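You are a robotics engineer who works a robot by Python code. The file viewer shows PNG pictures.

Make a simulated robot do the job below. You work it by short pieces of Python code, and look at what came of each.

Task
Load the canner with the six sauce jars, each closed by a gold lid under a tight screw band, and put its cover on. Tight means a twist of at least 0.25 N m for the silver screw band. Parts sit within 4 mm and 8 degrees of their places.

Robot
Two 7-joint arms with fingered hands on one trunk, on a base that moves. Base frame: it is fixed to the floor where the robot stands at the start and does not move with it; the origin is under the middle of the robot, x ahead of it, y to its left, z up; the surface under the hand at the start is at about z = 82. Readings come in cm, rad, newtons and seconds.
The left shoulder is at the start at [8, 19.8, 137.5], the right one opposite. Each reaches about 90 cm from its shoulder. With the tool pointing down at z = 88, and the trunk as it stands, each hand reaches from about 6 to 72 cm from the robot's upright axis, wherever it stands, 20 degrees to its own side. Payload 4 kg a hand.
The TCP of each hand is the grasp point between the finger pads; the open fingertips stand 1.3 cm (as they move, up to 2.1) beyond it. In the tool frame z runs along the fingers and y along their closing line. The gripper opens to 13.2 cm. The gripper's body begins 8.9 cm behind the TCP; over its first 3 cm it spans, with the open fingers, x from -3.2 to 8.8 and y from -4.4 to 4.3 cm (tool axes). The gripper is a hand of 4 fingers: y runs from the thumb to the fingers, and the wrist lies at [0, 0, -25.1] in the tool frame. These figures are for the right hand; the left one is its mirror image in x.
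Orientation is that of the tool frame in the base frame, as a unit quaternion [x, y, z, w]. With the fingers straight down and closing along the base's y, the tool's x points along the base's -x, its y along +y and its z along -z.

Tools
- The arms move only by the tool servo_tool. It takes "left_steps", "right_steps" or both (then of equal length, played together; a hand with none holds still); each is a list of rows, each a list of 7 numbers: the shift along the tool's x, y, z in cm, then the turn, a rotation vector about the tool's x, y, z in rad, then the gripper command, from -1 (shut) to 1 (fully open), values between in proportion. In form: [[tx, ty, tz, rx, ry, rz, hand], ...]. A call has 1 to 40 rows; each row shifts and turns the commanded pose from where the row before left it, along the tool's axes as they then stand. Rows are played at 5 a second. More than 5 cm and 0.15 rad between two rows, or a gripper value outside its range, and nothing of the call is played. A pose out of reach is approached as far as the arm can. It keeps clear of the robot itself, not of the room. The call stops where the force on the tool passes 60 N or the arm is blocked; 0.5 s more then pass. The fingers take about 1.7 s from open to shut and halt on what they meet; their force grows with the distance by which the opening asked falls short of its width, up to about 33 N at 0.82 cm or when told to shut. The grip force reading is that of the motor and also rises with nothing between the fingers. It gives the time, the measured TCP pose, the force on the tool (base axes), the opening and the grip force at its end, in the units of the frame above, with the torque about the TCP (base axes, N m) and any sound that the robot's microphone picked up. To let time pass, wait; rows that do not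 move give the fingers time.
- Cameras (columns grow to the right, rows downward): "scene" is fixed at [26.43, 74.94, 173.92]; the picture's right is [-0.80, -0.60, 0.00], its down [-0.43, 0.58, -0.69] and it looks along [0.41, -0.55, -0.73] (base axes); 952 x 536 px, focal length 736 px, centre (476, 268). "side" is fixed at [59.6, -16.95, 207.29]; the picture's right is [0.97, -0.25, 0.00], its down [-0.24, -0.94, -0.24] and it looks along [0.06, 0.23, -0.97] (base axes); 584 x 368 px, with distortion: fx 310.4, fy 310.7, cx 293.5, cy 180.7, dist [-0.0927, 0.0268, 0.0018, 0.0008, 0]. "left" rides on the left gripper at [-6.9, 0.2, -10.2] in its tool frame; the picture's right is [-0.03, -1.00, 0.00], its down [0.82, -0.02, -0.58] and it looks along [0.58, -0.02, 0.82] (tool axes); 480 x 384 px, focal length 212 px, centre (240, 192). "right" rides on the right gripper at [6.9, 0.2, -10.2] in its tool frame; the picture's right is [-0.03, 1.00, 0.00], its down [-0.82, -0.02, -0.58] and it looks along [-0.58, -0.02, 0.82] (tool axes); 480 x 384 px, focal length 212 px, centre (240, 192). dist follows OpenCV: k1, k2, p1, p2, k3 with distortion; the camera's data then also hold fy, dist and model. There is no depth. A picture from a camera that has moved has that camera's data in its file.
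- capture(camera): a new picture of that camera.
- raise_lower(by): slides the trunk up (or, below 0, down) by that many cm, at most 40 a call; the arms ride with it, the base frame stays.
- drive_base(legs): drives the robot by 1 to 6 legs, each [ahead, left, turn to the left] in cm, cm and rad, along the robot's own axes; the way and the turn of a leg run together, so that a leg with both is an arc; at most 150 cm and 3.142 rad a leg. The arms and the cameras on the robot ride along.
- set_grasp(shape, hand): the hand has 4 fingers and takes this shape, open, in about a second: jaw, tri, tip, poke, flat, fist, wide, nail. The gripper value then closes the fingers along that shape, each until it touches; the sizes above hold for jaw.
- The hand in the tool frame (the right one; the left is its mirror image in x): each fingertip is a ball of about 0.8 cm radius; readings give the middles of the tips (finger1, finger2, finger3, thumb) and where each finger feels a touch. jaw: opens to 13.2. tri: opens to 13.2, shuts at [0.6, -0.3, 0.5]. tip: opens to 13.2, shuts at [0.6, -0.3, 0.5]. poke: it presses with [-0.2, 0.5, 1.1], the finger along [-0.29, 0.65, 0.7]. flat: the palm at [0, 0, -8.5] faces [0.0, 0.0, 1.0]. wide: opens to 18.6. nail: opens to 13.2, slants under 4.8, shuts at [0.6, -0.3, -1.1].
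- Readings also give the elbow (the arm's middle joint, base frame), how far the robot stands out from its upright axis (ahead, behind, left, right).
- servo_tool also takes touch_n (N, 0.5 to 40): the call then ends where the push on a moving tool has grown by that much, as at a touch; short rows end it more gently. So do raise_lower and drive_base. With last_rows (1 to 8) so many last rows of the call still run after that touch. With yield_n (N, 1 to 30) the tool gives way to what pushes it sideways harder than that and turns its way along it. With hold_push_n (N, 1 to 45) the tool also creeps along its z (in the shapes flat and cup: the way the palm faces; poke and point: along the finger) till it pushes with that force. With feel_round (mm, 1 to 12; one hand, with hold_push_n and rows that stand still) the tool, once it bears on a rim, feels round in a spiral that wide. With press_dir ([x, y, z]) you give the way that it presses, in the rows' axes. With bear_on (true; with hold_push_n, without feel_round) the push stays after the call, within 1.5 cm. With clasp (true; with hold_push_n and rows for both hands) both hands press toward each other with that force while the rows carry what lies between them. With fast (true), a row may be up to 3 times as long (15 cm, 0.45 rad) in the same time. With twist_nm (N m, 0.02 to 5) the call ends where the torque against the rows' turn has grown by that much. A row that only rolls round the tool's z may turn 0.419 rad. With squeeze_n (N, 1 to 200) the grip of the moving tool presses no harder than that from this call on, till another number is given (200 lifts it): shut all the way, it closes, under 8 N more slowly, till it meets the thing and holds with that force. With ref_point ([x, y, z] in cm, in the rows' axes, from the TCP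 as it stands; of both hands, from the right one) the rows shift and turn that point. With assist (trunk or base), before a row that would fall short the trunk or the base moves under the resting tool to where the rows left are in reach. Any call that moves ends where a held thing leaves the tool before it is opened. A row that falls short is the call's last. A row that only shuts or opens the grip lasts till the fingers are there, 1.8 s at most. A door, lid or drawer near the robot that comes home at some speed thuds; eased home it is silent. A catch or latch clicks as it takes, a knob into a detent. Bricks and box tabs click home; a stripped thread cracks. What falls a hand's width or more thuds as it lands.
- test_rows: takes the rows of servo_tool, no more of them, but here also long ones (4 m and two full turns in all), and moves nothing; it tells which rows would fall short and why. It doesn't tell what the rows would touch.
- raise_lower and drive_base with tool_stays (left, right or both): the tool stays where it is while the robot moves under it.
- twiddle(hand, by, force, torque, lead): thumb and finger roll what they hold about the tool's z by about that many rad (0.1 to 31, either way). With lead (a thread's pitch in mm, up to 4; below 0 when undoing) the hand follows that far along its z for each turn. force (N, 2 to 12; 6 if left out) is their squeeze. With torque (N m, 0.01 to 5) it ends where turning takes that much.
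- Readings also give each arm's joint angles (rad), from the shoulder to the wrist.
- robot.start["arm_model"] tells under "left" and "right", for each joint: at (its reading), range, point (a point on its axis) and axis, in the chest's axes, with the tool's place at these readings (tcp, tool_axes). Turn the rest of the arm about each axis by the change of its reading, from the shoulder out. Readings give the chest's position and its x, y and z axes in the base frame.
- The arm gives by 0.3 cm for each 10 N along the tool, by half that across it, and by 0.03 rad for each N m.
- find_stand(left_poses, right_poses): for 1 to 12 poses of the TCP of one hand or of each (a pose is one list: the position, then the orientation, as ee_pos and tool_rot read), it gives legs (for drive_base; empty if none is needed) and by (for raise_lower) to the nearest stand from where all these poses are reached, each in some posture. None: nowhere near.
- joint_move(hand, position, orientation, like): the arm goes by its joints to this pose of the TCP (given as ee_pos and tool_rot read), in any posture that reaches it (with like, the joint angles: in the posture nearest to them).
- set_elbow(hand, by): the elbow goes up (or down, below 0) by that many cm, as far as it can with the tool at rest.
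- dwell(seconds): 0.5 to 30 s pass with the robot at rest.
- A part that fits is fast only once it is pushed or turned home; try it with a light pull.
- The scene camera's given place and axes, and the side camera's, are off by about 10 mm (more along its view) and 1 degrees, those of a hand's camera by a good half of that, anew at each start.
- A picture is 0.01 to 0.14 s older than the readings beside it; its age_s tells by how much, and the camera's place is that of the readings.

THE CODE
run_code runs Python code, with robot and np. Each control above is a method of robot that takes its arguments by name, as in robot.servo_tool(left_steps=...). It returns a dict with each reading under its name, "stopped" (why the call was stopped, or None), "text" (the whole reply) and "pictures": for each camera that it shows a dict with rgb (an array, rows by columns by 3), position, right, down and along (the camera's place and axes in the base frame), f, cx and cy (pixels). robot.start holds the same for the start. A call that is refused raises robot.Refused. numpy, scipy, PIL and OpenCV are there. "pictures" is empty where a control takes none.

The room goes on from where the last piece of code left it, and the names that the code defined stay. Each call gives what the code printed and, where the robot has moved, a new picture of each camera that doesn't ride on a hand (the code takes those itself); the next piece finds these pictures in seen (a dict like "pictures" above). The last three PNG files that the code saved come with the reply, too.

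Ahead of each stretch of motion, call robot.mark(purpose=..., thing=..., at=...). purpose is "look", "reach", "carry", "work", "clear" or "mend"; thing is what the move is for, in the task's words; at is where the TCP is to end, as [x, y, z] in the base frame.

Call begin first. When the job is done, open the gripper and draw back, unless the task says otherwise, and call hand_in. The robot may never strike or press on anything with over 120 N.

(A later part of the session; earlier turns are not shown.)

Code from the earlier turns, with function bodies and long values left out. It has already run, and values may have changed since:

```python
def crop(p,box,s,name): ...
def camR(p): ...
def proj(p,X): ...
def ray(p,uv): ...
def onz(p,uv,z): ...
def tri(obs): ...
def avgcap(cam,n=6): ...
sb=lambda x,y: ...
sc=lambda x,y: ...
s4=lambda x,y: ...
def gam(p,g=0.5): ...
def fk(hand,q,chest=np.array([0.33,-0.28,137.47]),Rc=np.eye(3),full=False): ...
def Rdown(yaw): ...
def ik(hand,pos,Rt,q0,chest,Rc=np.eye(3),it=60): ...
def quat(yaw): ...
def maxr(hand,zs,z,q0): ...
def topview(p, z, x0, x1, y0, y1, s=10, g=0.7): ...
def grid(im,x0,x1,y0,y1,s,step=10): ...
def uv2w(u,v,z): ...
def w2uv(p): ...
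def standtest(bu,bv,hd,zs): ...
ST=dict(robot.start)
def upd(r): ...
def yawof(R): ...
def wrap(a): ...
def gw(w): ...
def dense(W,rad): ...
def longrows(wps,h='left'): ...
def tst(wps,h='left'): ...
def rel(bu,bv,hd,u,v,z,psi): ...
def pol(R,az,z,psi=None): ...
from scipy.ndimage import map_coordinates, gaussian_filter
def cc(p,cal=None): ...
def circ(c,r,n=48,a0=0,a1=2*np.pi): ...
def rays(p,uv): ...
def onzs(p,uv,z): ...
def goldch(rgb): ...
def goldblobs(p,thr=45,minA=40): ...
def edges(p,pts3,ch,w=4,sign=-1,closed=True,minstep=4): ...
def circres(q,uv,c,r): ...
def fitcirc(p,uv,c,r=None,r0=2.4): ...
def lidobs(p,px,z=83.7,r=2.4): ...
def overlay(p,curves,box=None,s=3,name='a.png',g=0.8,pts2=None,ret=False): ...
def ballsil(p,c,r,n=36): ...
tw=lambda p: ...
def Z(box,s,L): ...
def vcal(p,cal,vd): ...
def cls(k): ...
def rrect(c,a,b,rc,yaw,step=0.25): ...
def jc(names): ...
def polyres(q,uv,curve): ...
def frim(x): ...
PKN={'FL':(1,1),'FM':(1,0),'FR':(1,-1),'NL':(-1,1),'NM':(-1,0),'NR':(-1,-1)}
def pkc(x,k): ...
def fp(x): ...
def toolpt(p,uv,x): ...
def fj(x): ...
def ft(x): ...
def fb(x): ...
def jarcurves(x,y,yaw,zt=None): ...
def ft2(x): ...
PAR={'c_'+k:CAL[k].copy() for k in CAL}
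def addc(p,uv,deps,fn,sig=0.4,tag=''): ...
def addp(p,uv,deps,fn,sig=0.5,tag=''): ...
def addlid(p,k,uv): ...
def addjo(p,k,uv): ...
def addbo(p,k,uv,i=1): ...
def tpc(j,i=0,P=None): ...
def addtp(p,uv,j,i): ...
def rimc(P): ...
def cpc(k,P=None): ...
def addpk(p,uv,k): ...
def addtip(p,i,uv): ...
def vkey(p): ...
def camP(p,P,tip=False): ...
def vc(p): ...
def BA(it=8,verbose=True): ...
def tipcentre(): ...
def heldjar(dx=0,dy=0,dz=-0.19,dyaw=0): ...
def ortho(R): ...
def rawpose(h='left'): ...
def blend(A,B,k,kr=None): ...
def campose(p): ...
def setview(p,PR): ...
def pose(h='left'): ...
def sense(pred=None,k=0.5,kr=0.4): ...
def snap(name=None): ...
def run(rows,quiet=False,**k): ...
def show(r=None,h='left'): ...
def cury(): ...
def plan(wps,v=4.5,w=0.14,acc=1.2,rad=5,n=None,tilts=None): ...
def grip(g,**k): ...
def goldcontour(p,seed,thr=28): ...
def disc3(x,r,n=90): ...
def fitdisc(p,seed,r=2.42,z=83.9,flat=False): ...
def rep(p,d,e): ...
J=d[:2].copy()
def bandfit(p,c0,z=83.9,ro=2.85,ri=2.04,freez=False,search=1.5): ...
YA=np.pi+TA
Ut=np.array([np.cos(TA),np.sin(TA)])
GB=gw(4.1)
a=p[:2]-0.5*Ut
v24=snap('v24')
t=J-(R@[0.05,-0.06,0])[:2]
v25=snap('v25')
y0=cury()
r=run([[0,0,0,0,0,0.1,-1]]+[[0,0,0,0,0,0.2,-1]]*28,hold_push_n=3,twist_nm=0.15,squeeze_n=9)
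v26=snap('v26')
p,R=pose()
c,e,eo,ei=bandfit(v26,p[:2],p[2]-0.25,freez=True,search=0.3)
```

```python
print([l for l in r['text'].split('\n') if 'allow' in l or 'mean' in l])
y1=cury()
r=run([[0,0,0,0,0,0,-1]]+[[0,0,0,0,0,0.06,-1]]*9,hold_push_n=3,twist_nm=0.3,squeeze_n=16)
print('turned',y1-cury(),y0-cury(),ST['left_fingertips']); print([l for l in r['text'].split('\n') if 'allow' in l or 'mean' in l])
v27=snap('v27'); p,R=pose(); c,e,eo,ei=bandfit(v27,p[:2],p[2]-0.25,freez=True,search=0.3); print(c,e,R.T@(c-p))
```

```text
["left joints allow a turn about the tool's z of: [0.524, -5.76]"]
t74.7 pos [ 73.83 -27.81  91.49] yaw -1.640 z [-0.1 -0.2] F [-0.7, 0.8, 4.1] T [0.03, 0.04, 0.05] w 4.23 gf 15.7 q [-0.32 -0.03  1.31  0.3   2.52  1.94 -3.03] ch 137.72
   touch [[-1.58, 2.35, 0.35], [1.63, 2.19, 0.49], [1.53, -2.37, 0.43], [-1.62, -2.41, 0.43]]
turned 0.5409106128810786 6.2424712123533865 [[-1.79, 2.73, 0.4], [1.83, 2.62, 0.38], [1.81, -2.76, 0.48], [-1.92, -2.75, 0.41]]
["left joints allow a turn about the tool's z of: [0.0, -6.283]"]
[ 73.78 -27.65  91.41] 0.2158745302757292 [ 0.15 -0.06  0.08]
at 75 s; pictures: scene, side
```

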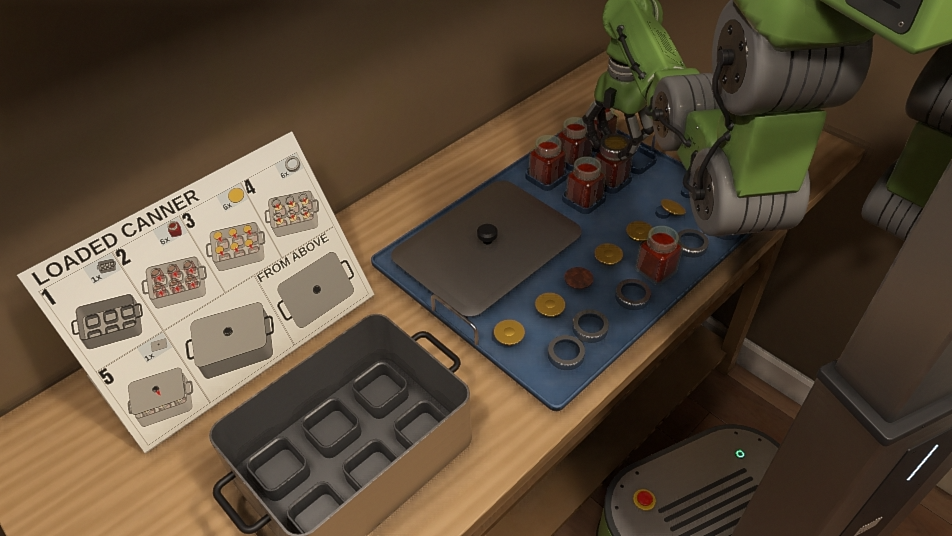

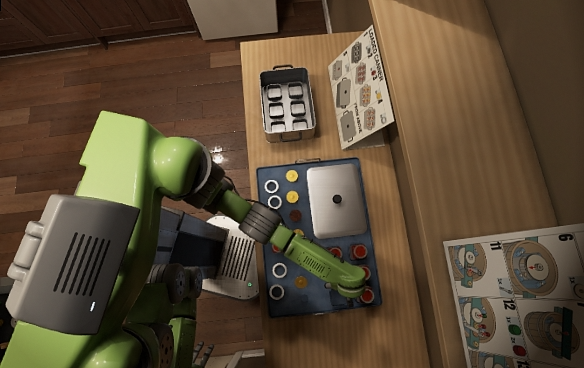

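```python
def rollrows(a,g,step=0.4,dz=0):
    n=int(np.ceil(abs(a)/step)); return [[0,0,dz/n,0,0,a/n,g] for _ in range(n)]
RO=gw(5.2)
r=run([[0,0,0,0,0,0,RO]]+rollrows(-4.2,RO)+[[0,0,0.15,0,0,0,RO]])
v28=snap('v28'); p,R=pose(); c,e,eo,ei=bandfit(v28,p[:2],91.4,freez=True,search=0.3); print(c,e,R.T@(c-p))
overlay(v28,[circ(c,2.85),circ(c,2.04)],(150,70,330,240),5,'a.png',0.7)
y2=cury()
r=run([[0,0,0,0,0,0,-1]]+[[0,0,0,0,0,0.12,-1]]*32,hold_push_n=3,twist_nm=0.3,squeeze_n=16)
print('turned',y2-cury(),ST['left_fingertips']); print([l for l in r['text'].split('\n') if 'allow' in l or 'mean' in l])
v29=snap('v29'); p,R=pose(); c,e,eo,ei=bandfit(v29,p[:2],91.4,freez=True,search=0.3); print(c,e,R.T@(c-p))
overlay(v29,[circ(c,2.85),circ(c,2.04)],(150,70,330,240),5,'b.png',0.7)
```

```text
t78.9 pos [ 73.79 -27.77  91.3 ] yaw 2.562 z [-0.  -0.2] F [0.0, -0.1, -0.1] T [0.04, 0.01, 0.0] w 5.06 gf 0.2 q [-0.32  0.07  0.81  0.9   2.34  2.24  1.  ] ch 137.97
[ 73.72 -27.85  91.45] 0.15229079569482204 [-0.02  0.11 -0.15]
t86.8 pos [ 73.66 -27.75  90.83] yaw -0.971 z [-0.4  0.4] F [-2.4, 0.7, 1.7] T [0.0, -0.01, 0.0] w 3.87 gf 16.6 q [-0.32 -0.02  1.17  0.49  2.47  2.02 -2.4 ] ch 137.97
   > stopped in row 32 (left hand): the torque grew by the amount asked; the commanded pose is now the measured one
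   touch [[-1.57, 2.35, 0.47], [1.61, 2.32, 0.57], [1.6, -2.18, 0.48], [-1.63, -2.31, 0.48]]
turned 3.533352364526033 [[-1.74, 2.78, 0.43], [1.77, 2.67, 0.47], [1.79, -2.55, 0.52], [-1.84, -2.65, 0.51]]
["left joints allow a turn about the tool's z of: [0.698, -5.585]"]
[ 73.69 -27.63  91.16] 0.1787156028341178 [ 0.08  0.09 -0.33]
at 87 s; pictures: scene, side, a.png, b.png
```

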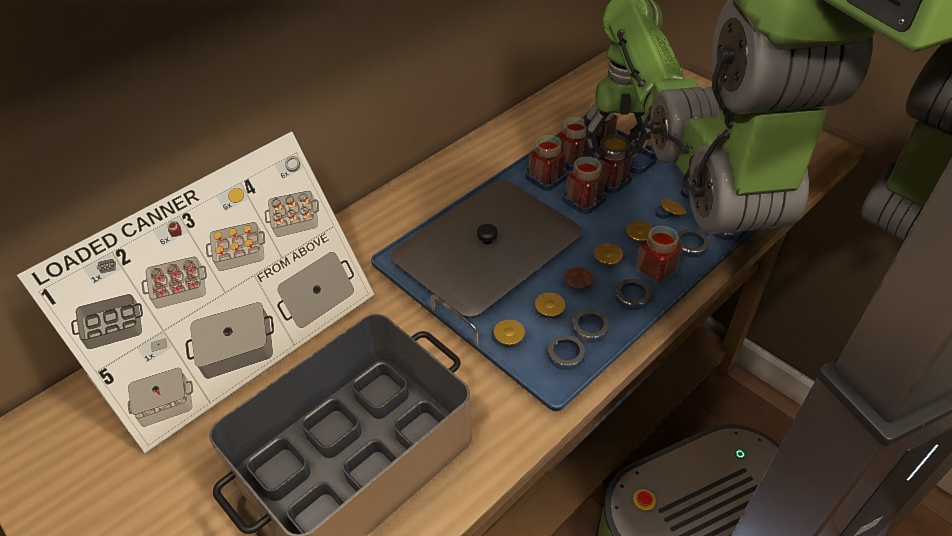

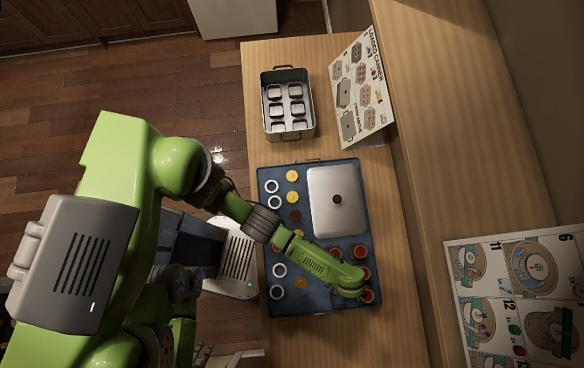

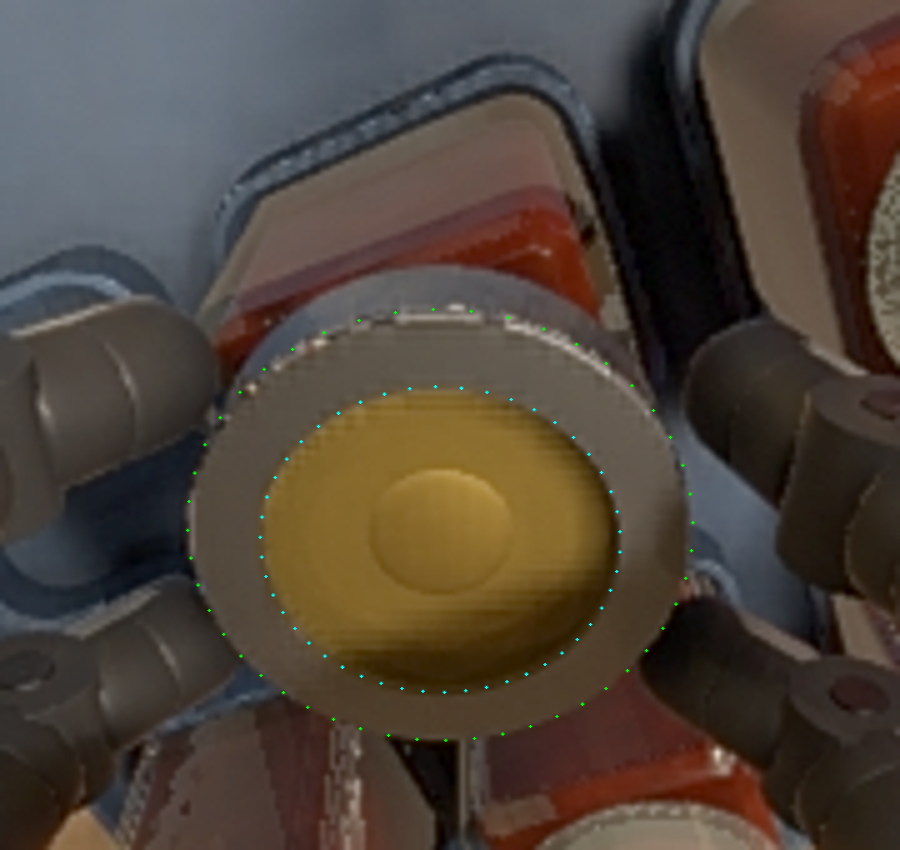

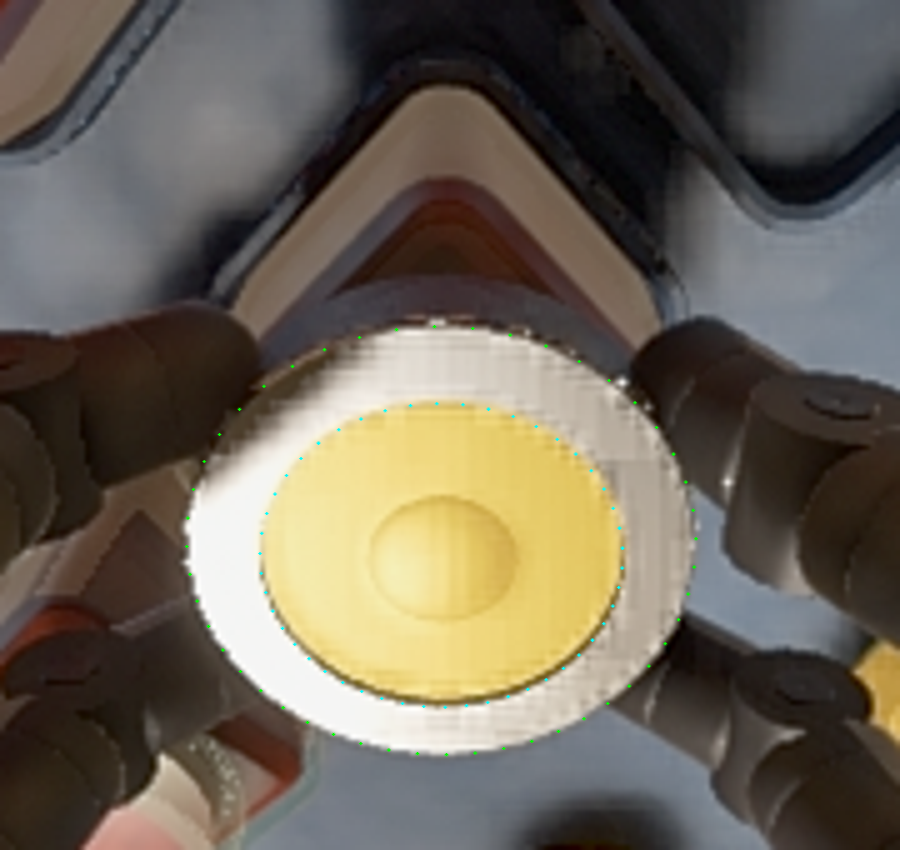

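```python
y3=cury()
r=run([[0,0,0,0,0,0.02,-1]]*20,twist_nm=0.38,squeeze_n=20)
print('turned',y3-cury(),ST['left_fingertips'])
v30=snap('v30'); p,R=pose()
overlay(v30,jarcurves(p[0],p[1],-0.19,90.88)[1:],(150,70,330,240),5,'b.png',0.7)
```

```text
t88.3 pos [ 73.63 -27.77  90.83] yaw -1.029 z [-0.7  0.4] F [-1.4, -0.2, 0.2] T [-0.05, -0.05, 0.29] w 3.86 gf 19.5 q [-0.32 -0.02  1.17  0.48  2.47  2.02 -2.46] ch 137.97
   > stopped in row 5 (left hand): the torque grew by the amount asked; the commanded pose is now the measured one
   touch [[-1.65, 2.42, 0.46], [1.62, 2.28, 0.54], [1.65, -2.23, 0.44], [-1.59, -2.31, 0.5]]
turned 0.0578018368158304 [[-1.74, 2.78, 0.43], [1.77, 2.67, 0.47], [1.79, -2.55, 0.52], [-1.87, -2.58, 0.46]]
at 88 s; pictures: scene, side, b.png
```

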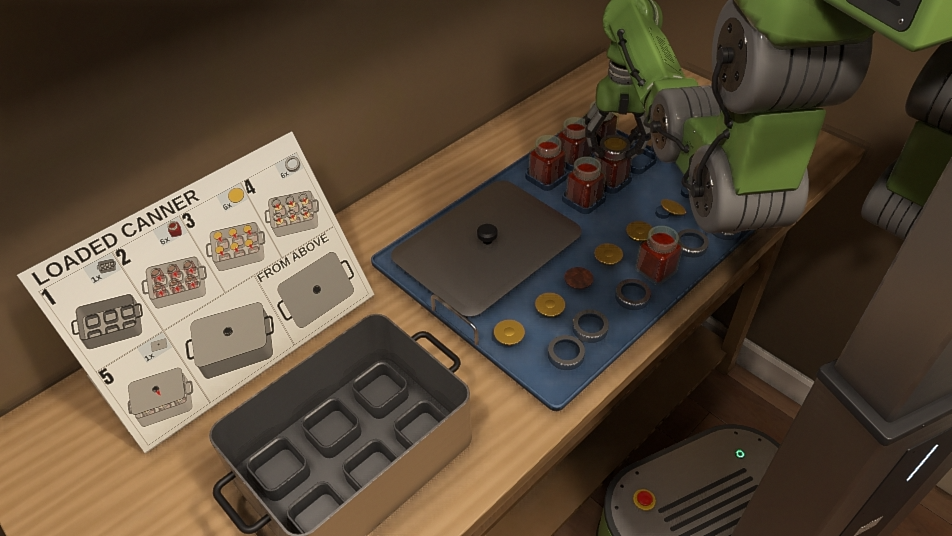

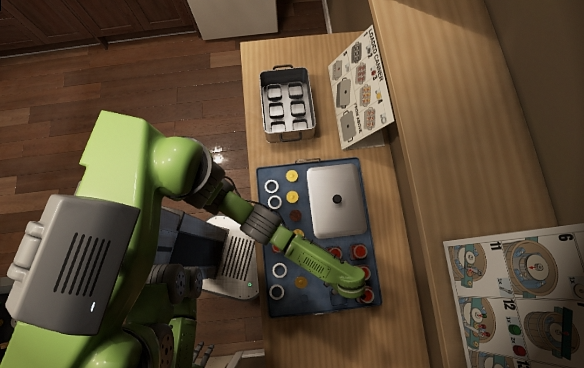

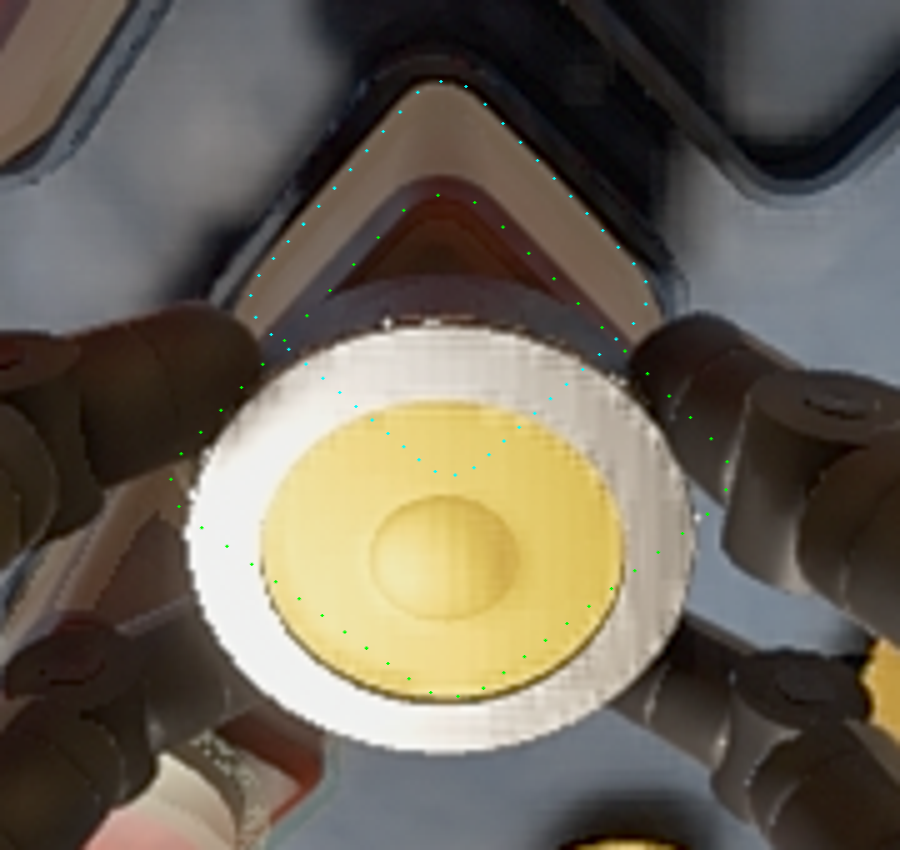

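```python
robot.mark(purpose='carry',thing='closed sauce jar into the canner',at=[77.5,44.1,91.1])
JY=-0.23
r=run([[0,0,0,0,0,0,RO]]+rollrows(-(JY+np.pi/2-cury()),RO,dz=-0.45))
v31=snap('v31'); p,R=pose(); c,e,eo,ei=bandfit(v31,p[:2],91.25,freez=True,search=0.3); print(c,e,R.T@(c-p))
r=grip(-1,squeeze_n=16); print(tipcentre())
v32=snap('v32'); p,R=pose(); ZG=p[2]
overlay(v32,jarcurves(p[0],p[1],JY,90.88)[1:],(150,50,330,220),5,'a.png',0.7)
def tst_rows(rows):
    out=[]
    t=robot.test_rows(left_steps=rows)['text']
    return ' '.join(l for l in t.split('\n') if 'fingertips' not in l and not l.startswith('at '))[:300]
C=cpc('FM'); CY=np.pi+PAR['rim'][3]; y=cury(); print(C,CY)
rows=plan([[p[0],p[1],103,y,-1],[81.5,8,103.3,(y+CY)/2,-1],[C[0],C[1],103.3,CY,-1]],v=4.5,acc=0.9,rad=[2.5,16]); print(len(rows),tst_rows(rows))
```

```text
t91.0 pos [ 73.55 -27.78  91.26] yaw 1.339 z [-0.7  0.3] F [0.1, 0.4, 0.5] T [-0.03, 0.01, -0.05] w 5.2 gf 0.0 q [-0.32  0.05  0.88  0.83  2.36  2.21 -0.21] ch 137.97
[ 73.42 -27.6   91.54] 0.4545476901890256 [-0.15  0.16 -0.28]
t92.8 pos [ 73.61 -27.76  91.24] yaw 1.335 z [-0.6  0.4] F [0.0, 0.0, 1.1] T [-0.03, 0.0, -0.02] w 4.0 gf 15.8 q [-0.32  0.06  0.88  0.83  2.36  2.21 -0.21] ch 137.96
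   meanF [0.51, -0.14, 0.06]
   touch [[-1.67, 2.35, 0.49], [1.47, 2.33, 0.43], [1.6, -2.31, 0.57], [-1.66, -2.29, 0.49]]
[-0.1   0.01  3.27]
[77.48 44.39 85.25] 3.0003968258639095
25 every row is in reach
at 93 s; pictures: scene, side, a.png
```

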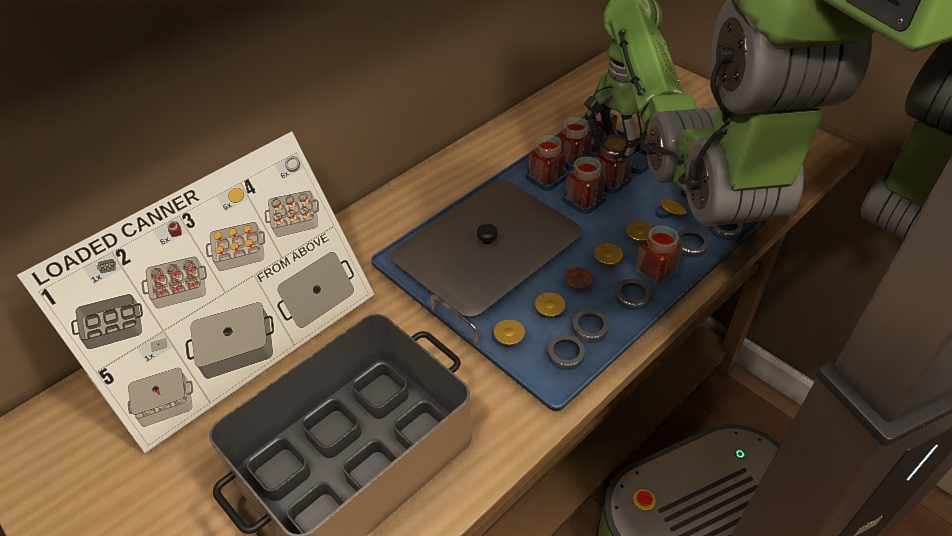

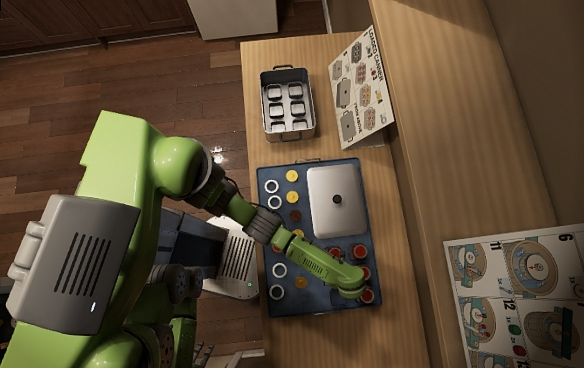

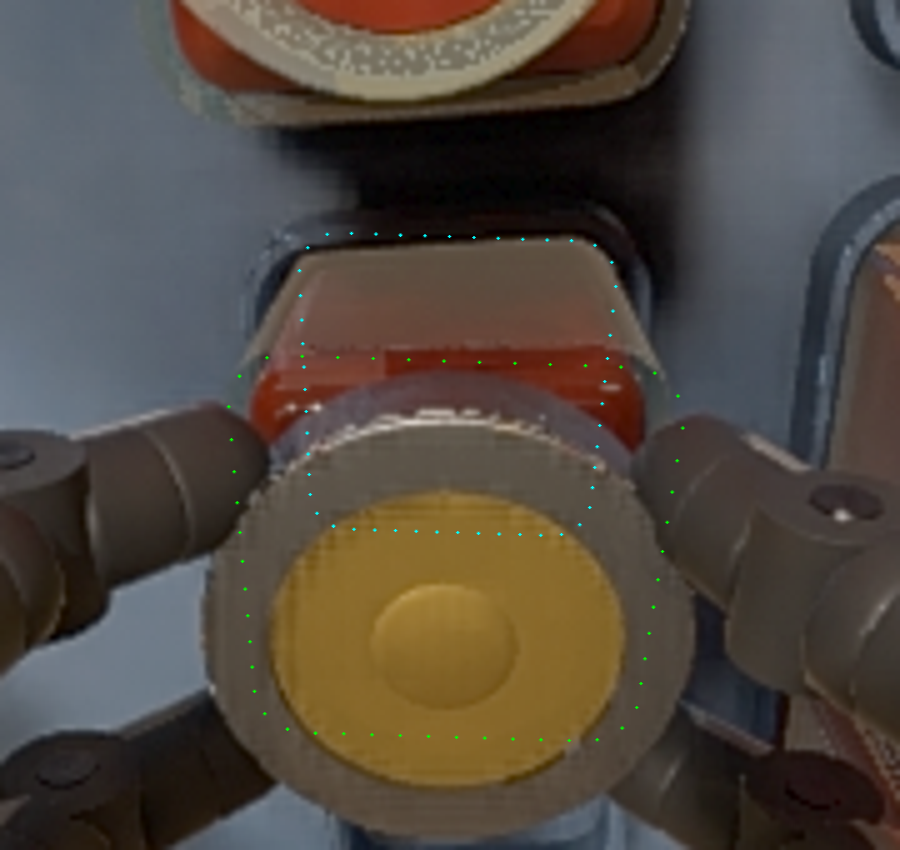

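```python
r=run(rows); print(tipcentre())
v33=snap('v33'); S3=avgcap('scene',4); S3['cam']='scene'
def cancurves(P=None):
    P=P or PAR
    return [rimc(P),np.vstack([rrect(cpc(k,P),P['pk'][3],P['pk'][3],P['pk'][4],P['rim'][3],0.4) for k in PKN])]
overlay(v33,cancurves()+heldjar(dz=ZG-90.88)[1:],(0,0,480,300),2.8,'a.png',0.7)
```

```text
t98.9 pos [ 77.52  44.41 103.34] yaw 2.999 z [ 0.2 -0. ] F [-0.1, -0.7, -2.6] T [0.0, 0.06, 0.02] w 4.0 gf 16.3 q [ 1.3   0.32  0.98  0.62  2.17  2.48 -0.35] ch 138.26
   touch [[-1.61, 2.28, 0.65], [1.57, 2.28, 0.46], [1.61, -2.34, 0.59], [-1.59, -2.24, 0.56]]
[-0.08  0.02  3.28]
at 99 s; pictures: scene, side, a.png
```

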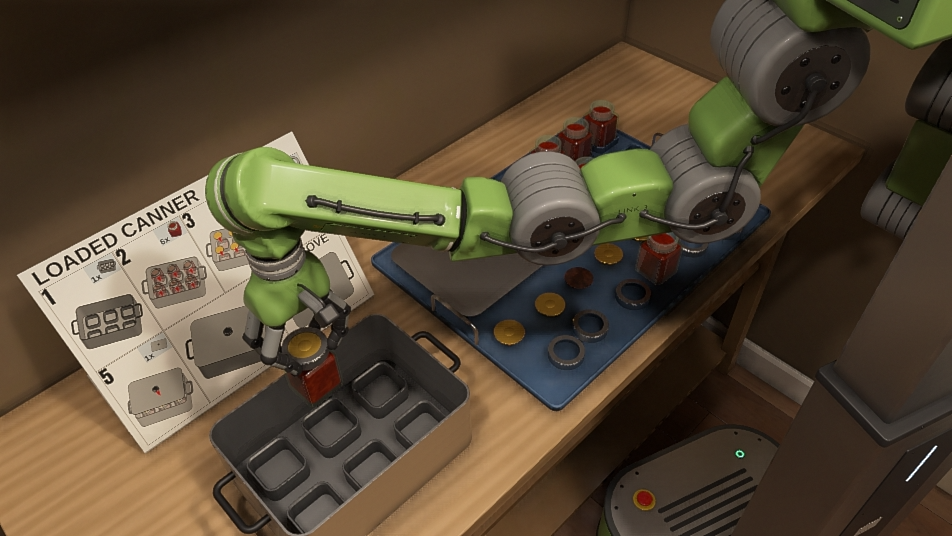

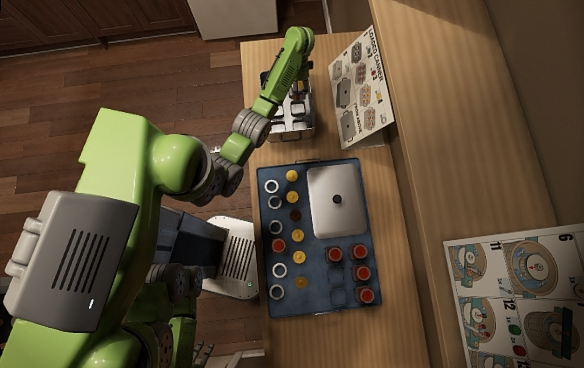

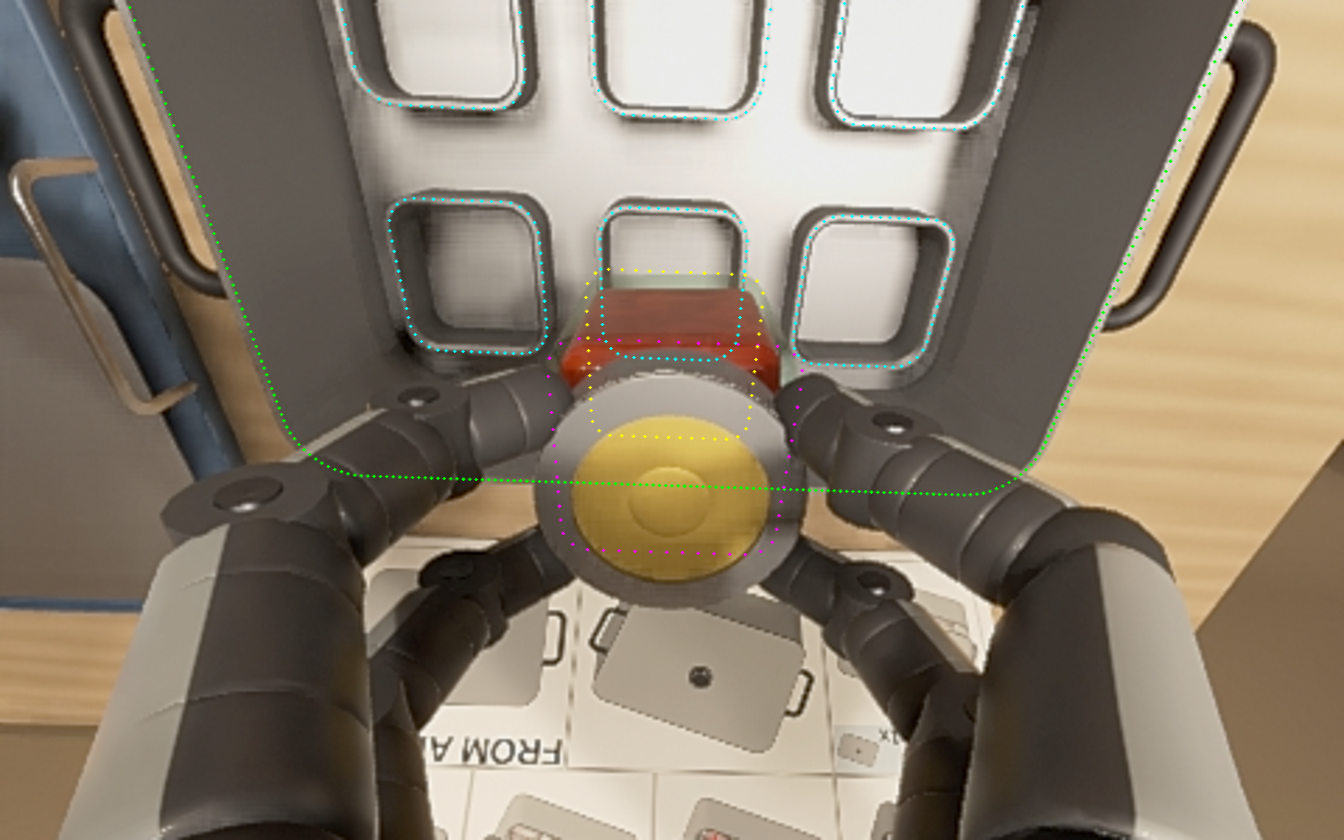

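```python
def ridge(p,pts3,w=2.5,minc=8):
    q=vc(p); uv=proj(q,pts3); t=np.roll(uv,-1,0)-np.roll(uv,1,0); n=np.stack([t[:,1],-t[:,0]],1); n/=np.linalg.norm(n,axis=1)[:,None]
    ch=p['rgb'].astype(float).mean(2); s=np.arange(-w-3,w+3.01,0.2); out=[]; H,W=ch.shape
    for a,b in zip(uv,n):
        X=a+s[:,None]*b
        if X.min()<1 or X[:,0].max()>W-2 or X[:,1].max()>H-2: continue
        v=gaussian_filter(map_coordinates(ch,[X[:,1],X[:,0]],order=1),3.0,mode='nearest')
        k=np.minimum(v[15:-15]-v[5:-25],v[15:-15]-v[25:-5]); i=np.argmax(k)
        if k[i]>minc and 0<i<len(k)-1: out.append(X[15+i])
    return np.array(out)
allp=[]
for k in PKN:
    uv=ridge(v33,rrect(cpc(k),PAR['pk'][3],PAR['pk'][3],PAR['pk'][4],PAR['rim'][3],0.7))
    if k=='FM': uv=uv[uv[:,1]<92]
    print(k,len(uv)); allp.append(uv); addpk(v33,uv,k)
rimv=Z((0,0),2.8,[(130,20),(165,115),(205,225),(255,355),(1238,20),(1190,125),(1140,235),(1085,350),(1045,440),(850,491)])
addp(v33,rimv,['rim'],rimc,0.8,'rim33')
BA(4,['rim','pk','c_scene','c_left'])
overlay(v33,cancurves()+heldjar(dz=ZG-90.88,dyaw=0.06)[1:],(130,50,350,160),6,'a.png',0.8,pts2=np.vstack(allp))
overlay(S3,heldjar(dz=ZG-90.88,dyaw=0.06),(240,290,380,430),7,'b.png',0.6)
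```

```text
FL 22
FM 7
FR 27
NL 18
NM 6
NR 16
c_scene [0.506, -0.858, -1.272, -0.001, -0.022, 0.009] sd [0.25, 0.21, 0.21, 0.0, 0.0, 0.0]
c_left [-0.112, 0.418, 0.141, -0.005, 0.004, -0.01] sd [0.04, 0.05, 0.07, 0.0, 0.0, 0.0]
rim [72.74, 45.005, 93.345, -0.142, 20.683, 28.592, 2.345] sd [0.09, 0.08, 0.11, 0.0, 0.1, 0.1, 0.18]
pk [85.335, 9.592, 9.018, 6.36, 1.266] sd [0.12, 0.04, 0.03, 0.03, 0.05]
bad [('jar1o', 0.62), ('bandF1', 0.65), ('bandbot', 0.87), ('tp00', 0.68), ('tp10', 0.93), ('tp01', 0.61), ('tpb', 0.77), ('tpo', 0.69), ('rimS', 0.62), ('pkFR', 0.69), ('rim33', 0.66)]
at 99 s; pictures: a.png, b.png
```

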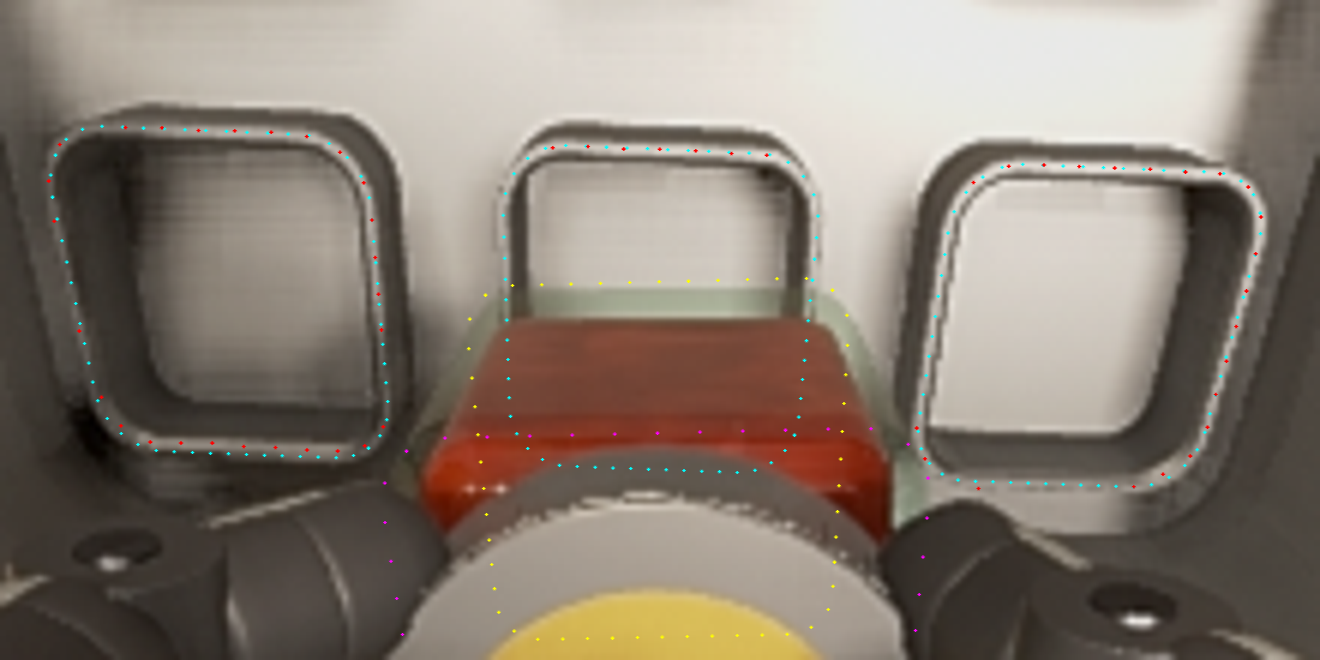

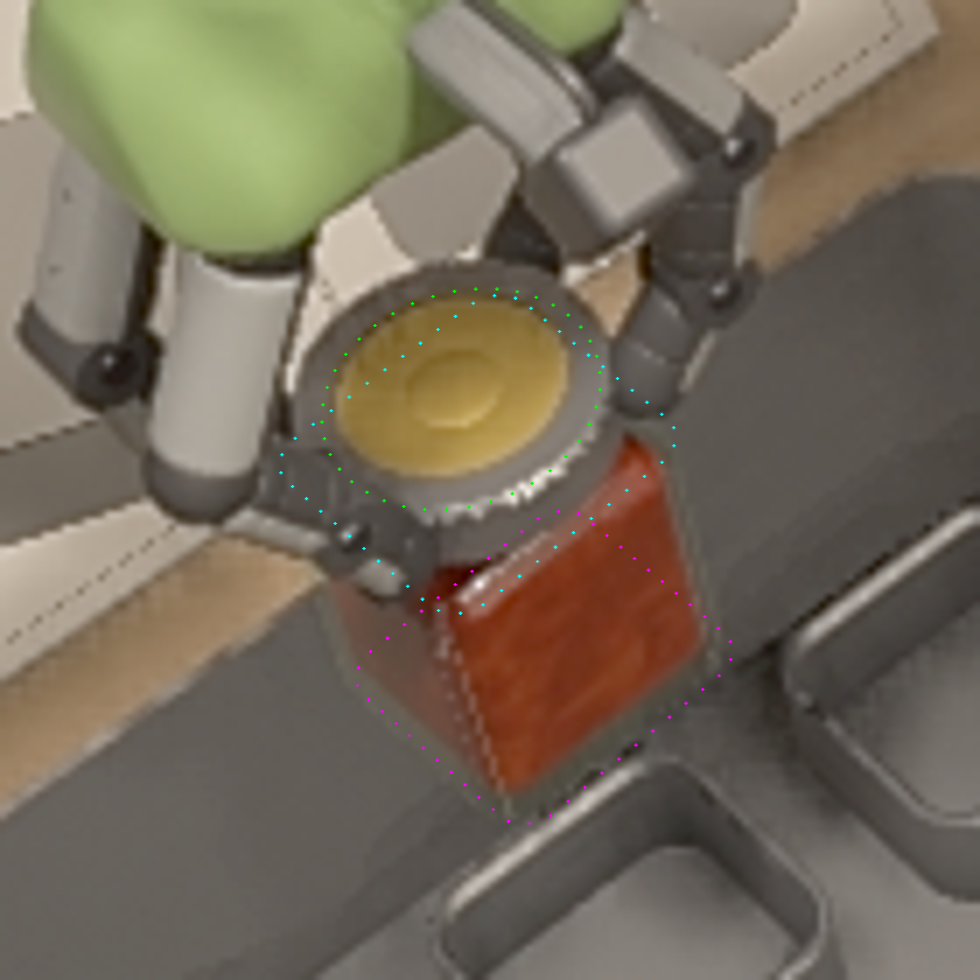

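```python
C=cpc('FM'); CY=np.pi+PAR['rim'][3]-0.035; t=C[:2]-(Rdown(CY)@[0.07,0,0])[:2]
r=run(plan([[t[0],t[1],100,CY,-1],[t[0],t[1],94.8,CY,-1]],v=3,acc=0.9,rad=1))
v34=snap('v34')
overlay(v34,cancurves()+heldjar(dx=0.07,dz=ZG-90.88,dyaw=0.035)[1:],(60,0,420,200),3.6,'a.png',0.8)
r=run(plan([[t[0],t[1],94.3,CY,-1],[t[0],t[1],90.6,CY,-1]],v=0.5,rad=0.2),touch_n=5)
v35=snap('v35')
overlay(v35,cancurves()+heldjar(dx=0.07,dz=ZG-90.88,dyaw=0.035)[1:],(0,0,480,300),2.6,'b.png',0.8)
```

```text
t100.6 pos [77.43 44.32 94.78] yaw 2.965 z [-0.1  0.1] F [-0.4, -1.3, -4.0] T [-0.01, 0.01, 0.02] w 4.0 gf 16.2 q [ 1.29  0.31  0.76  0.72  2.33  2.24 -0.21] ch 137.84
   touch [[-1.53, 2.29, 0.4], [1.65, 2.29, 0.49], [1.59, -2.26, 0.52], [-1.56, -2.3, 0.5]]
t103.1 pos [77.46 44.34 91.19] yaw 2.966 z [-0.3  0.2] F [-0.1, 0.4, -1.2] T [-0.04, 0.0, -0.07] w 4.0 gf 16.5 q [ 1.29  0.34  0.65  0.73  2.41  2.12 -0.14] ch 137.83
   > stopped in row 9 (left hand): the force on the tool changed by as much as was asked; the commanded pose now lies on the row's line, as far along as the tool got
   touch [[-1.65, 2.32, 0.32], [1.59, 2.24, 0.36], [1.6, -2.31, 0.52], [-1.61, -2.28, 0.54]]
at 103 s; pictures: scene, side, a.png, b.png
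```

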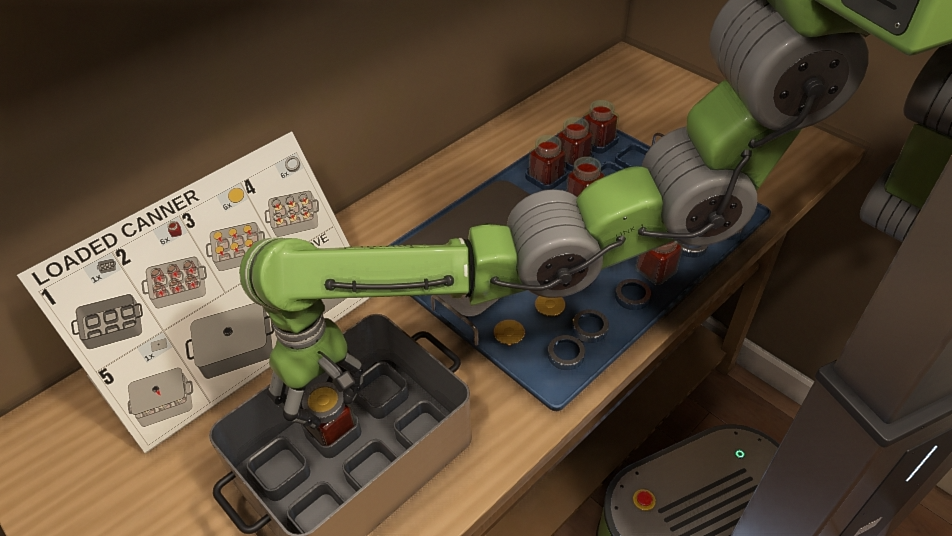

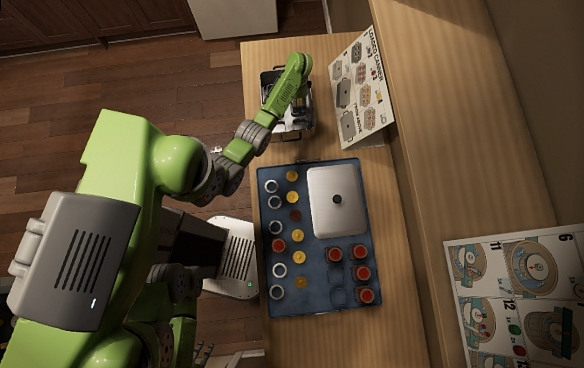

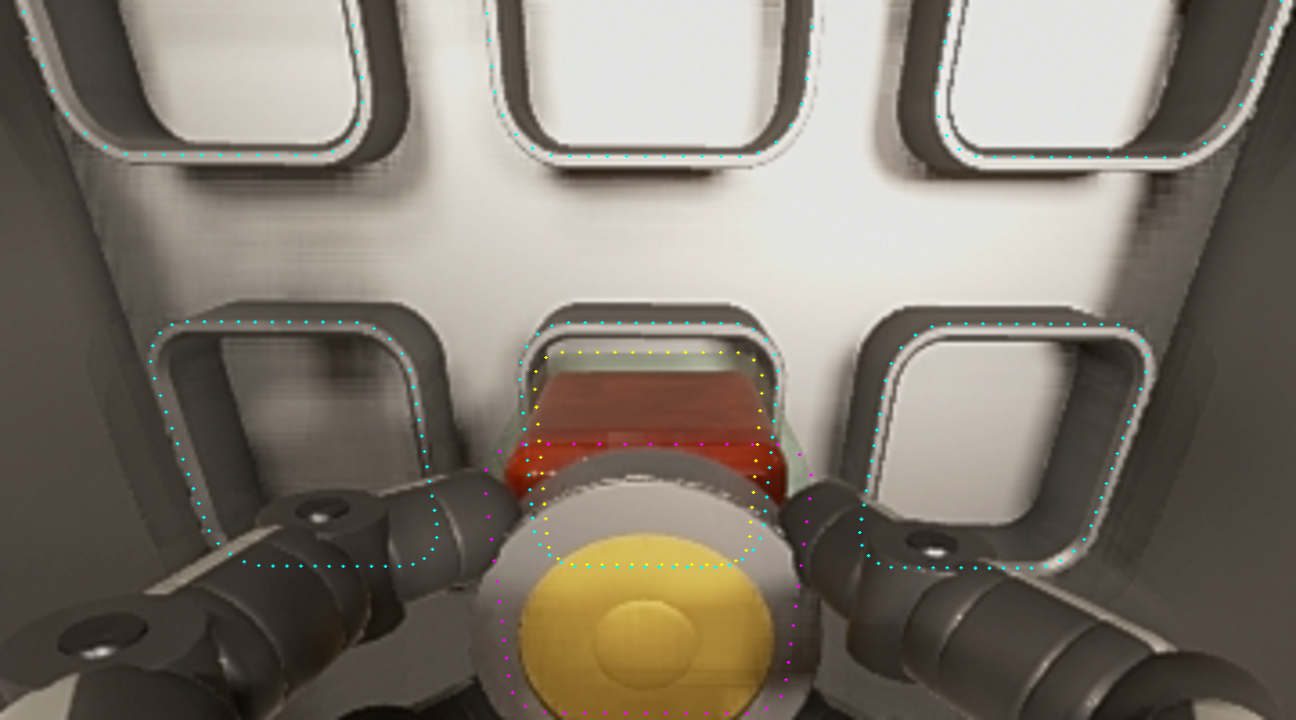

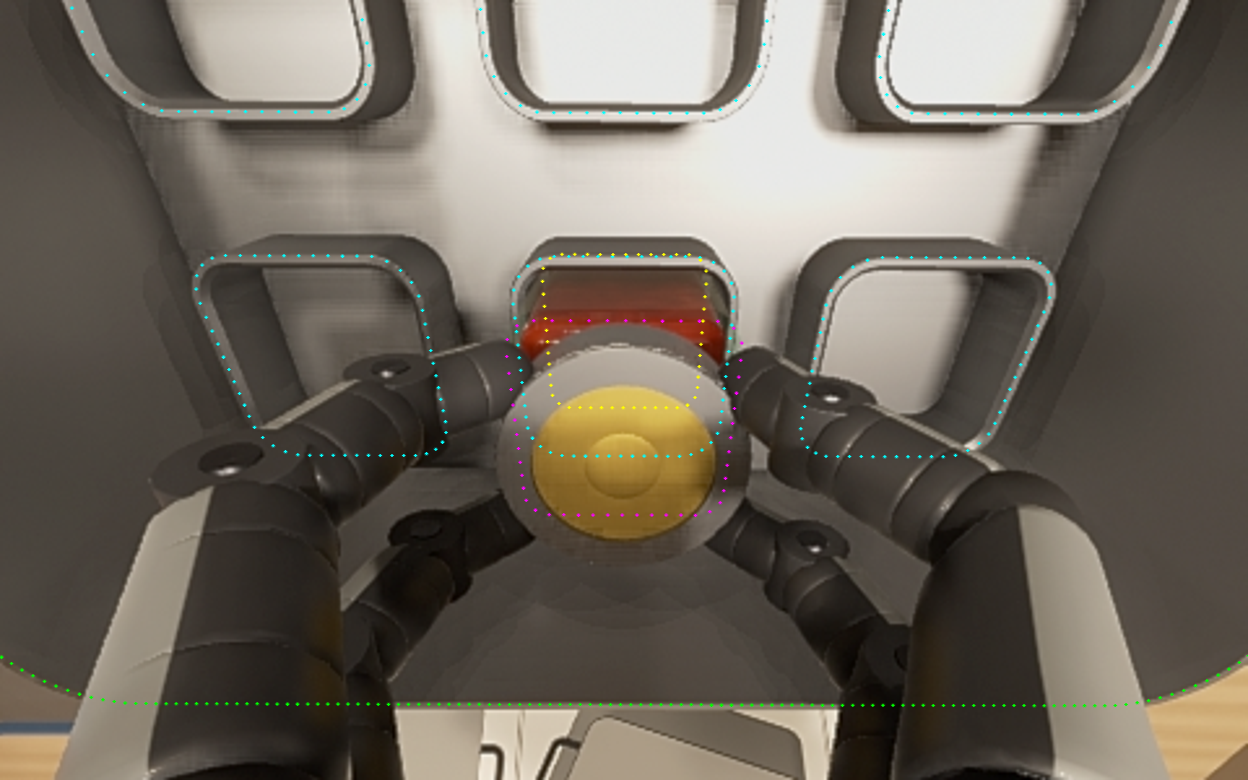

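```python
for nm,px,xx in (('f1 distal',(388,372),-2.55),('f1 mid',(230,462),-2.7),('th distal',(830,396),-2.55),('f2 distal',(425,528),1.05),('f3 distal',(815,545),1.05),
                 ('f1 mid outer',(150,482),-2.7),('f1 distal outer',(345,380),-2.55),('th distal outer',(878,405),-2.55),('f3 distal outer',(849,552),1.05),('f2 distal outer',(389,533),1.05)):
    print(nm,toolpt(v35,Z((0,0),2.6,[px])[0],xx))
print(ST['left_fingertips'])
for p in (v34,v35):
    for k in ('FL','FR','NL','NM','NR'):
        uv=ridge(p,rrect(cpc(k),PAR['pk'][3],PAR['pk'][3],PAR['pk'][4],PAR['rim'][3],0.7),w=3)
        if len(uv): uv=uv[uv[:,1]<135]
        if len(uv)>4: addpk(p,uv,k)
addp(v35,Z((0,0),2.6,[(30,678),(450,706),(600,707),(800,709),(1200,692)]),['rim'],rimc,0.8,'rim35')
BA(4,['rim','pk','c_left'])
robot.mark(purpose='clear',thing='first jar, now in the canner',at=[77.4,44.3,97])
r=grip(RO)
x,y,a=PAR['jar1']
robot.mark(purpose='reach',thing='second sauce jar',at=[float(x),float(y),90.85])
p,R=pose(); NO=gw(5.4)
rows=plan([[p[0],p[1],98,cury(),RO],[72,8,98,2.93,NO],[x,y,97,np.pi+a,NO],[x,y,94,np.pi+a,NO]],rad=[1.5,16,2]); print(len(rows),tst_rows(rows))
r=run(rows)
v36=snap('v36'); overlay(v36,jarcurves(x,y,a,90.88),(150,50,330,220),5,'a.png',0.7)
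```

```text
f1 distal [-2.55  4.22 -1.17]
f1 mid [-2.7   5.   -4.45]
th distal [-2.55 -3.48 -1.53]
f2 distal [ 1.05  4.23 -1.04]
f3 distal [ 1.05 -4.17 -1.23]
f1 mid outer [-2.7   5.65 -4.93]
f1 distal outer [-2.55  4.8  -1.56]
th distal outer [-2.55 -4.21 -1.83]
f3 distal outer [ 1.05 -4.85 -1.43]
f2 distal outer [ 1.05  4.93 -1.24]
[[-1.79, 2.7, 0.42], [1.8, 2.77, 0.4], [1.78, -2.66, 0.46], [-1.92, -2.72, 0.5]]
c_left [-0.102, 0.411, 0.142, -0.005, 0.004, -0.01] sd [0.04, 0.04, 0.07, 0.0, 0.0, 0.0]
rim [72.8, 45.018, 93.397, -0.144, 20.652, 28.564, 2.239] sd [0.06, 0.05, 0.08, 0.0, 0.08, 0.08, 0.14]
pk [85.365, 9.594, 9.019, 6.344, 1.254] sd [0.09, 0.03, 0.02, 0.02, 0.03]
bad [('jar1o', 0.62), ('bandF1', 0.65), ('bandbot', 0.85), ('tp00', 0.6), ('tp00', 0.7), ('tp10', 0.95), ('tp01', 0.61), ('tpb', 0.77), ('tpo', 0.7), ('rimS', 0.67), ('pkFR', 0.66), ('pkFR', 0.71)]
t104.3 pos [77.42 44.26 91.15] yaw 2.965 z [-0.3  0.3] F [-0.5, -0.4, 0.6] T [-0.04, 0.01, -0.02] w 5.26 gf 0.0 q [ 1.29  0.33  0.65  0.73  2.41  2.12 -0.14] ch 137.84
   meanF [0.41, 0.52, -0.09]
21 left hand would fall short: row 14, 15, 16, 17, 18, 19 (row 14: the arm would meet the robot's body; short by 4.3 cm and 0.0 rad; another posture of the arm reaches the last pose; with assist the robot looks for a place from which the rows are in reach)
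t107.4 pos [71.58 12.64 98.17] yaw 2.937 z [0.6 0.5] F [-0.4, -0.4, 0.0] T [0.0, 0.0, 0.01] w 5.31 gf 0.1 q [ 0.68 -0.7   1.3   1.42  1.98  2.71  0.01] ch 137.97
   > left hand out of reach, approached as far as the arm can: row 14 (row 14: the arm would meet the robot's body; short by 4.3 cm and 0.0 rad)
   > stops so far: 1
   > stopped in row 14 (left hand): the arm was blocked (arm near the robot's body); the commanded pose is now the measured one
at 107 s; pictures: scene, side, a.png
```

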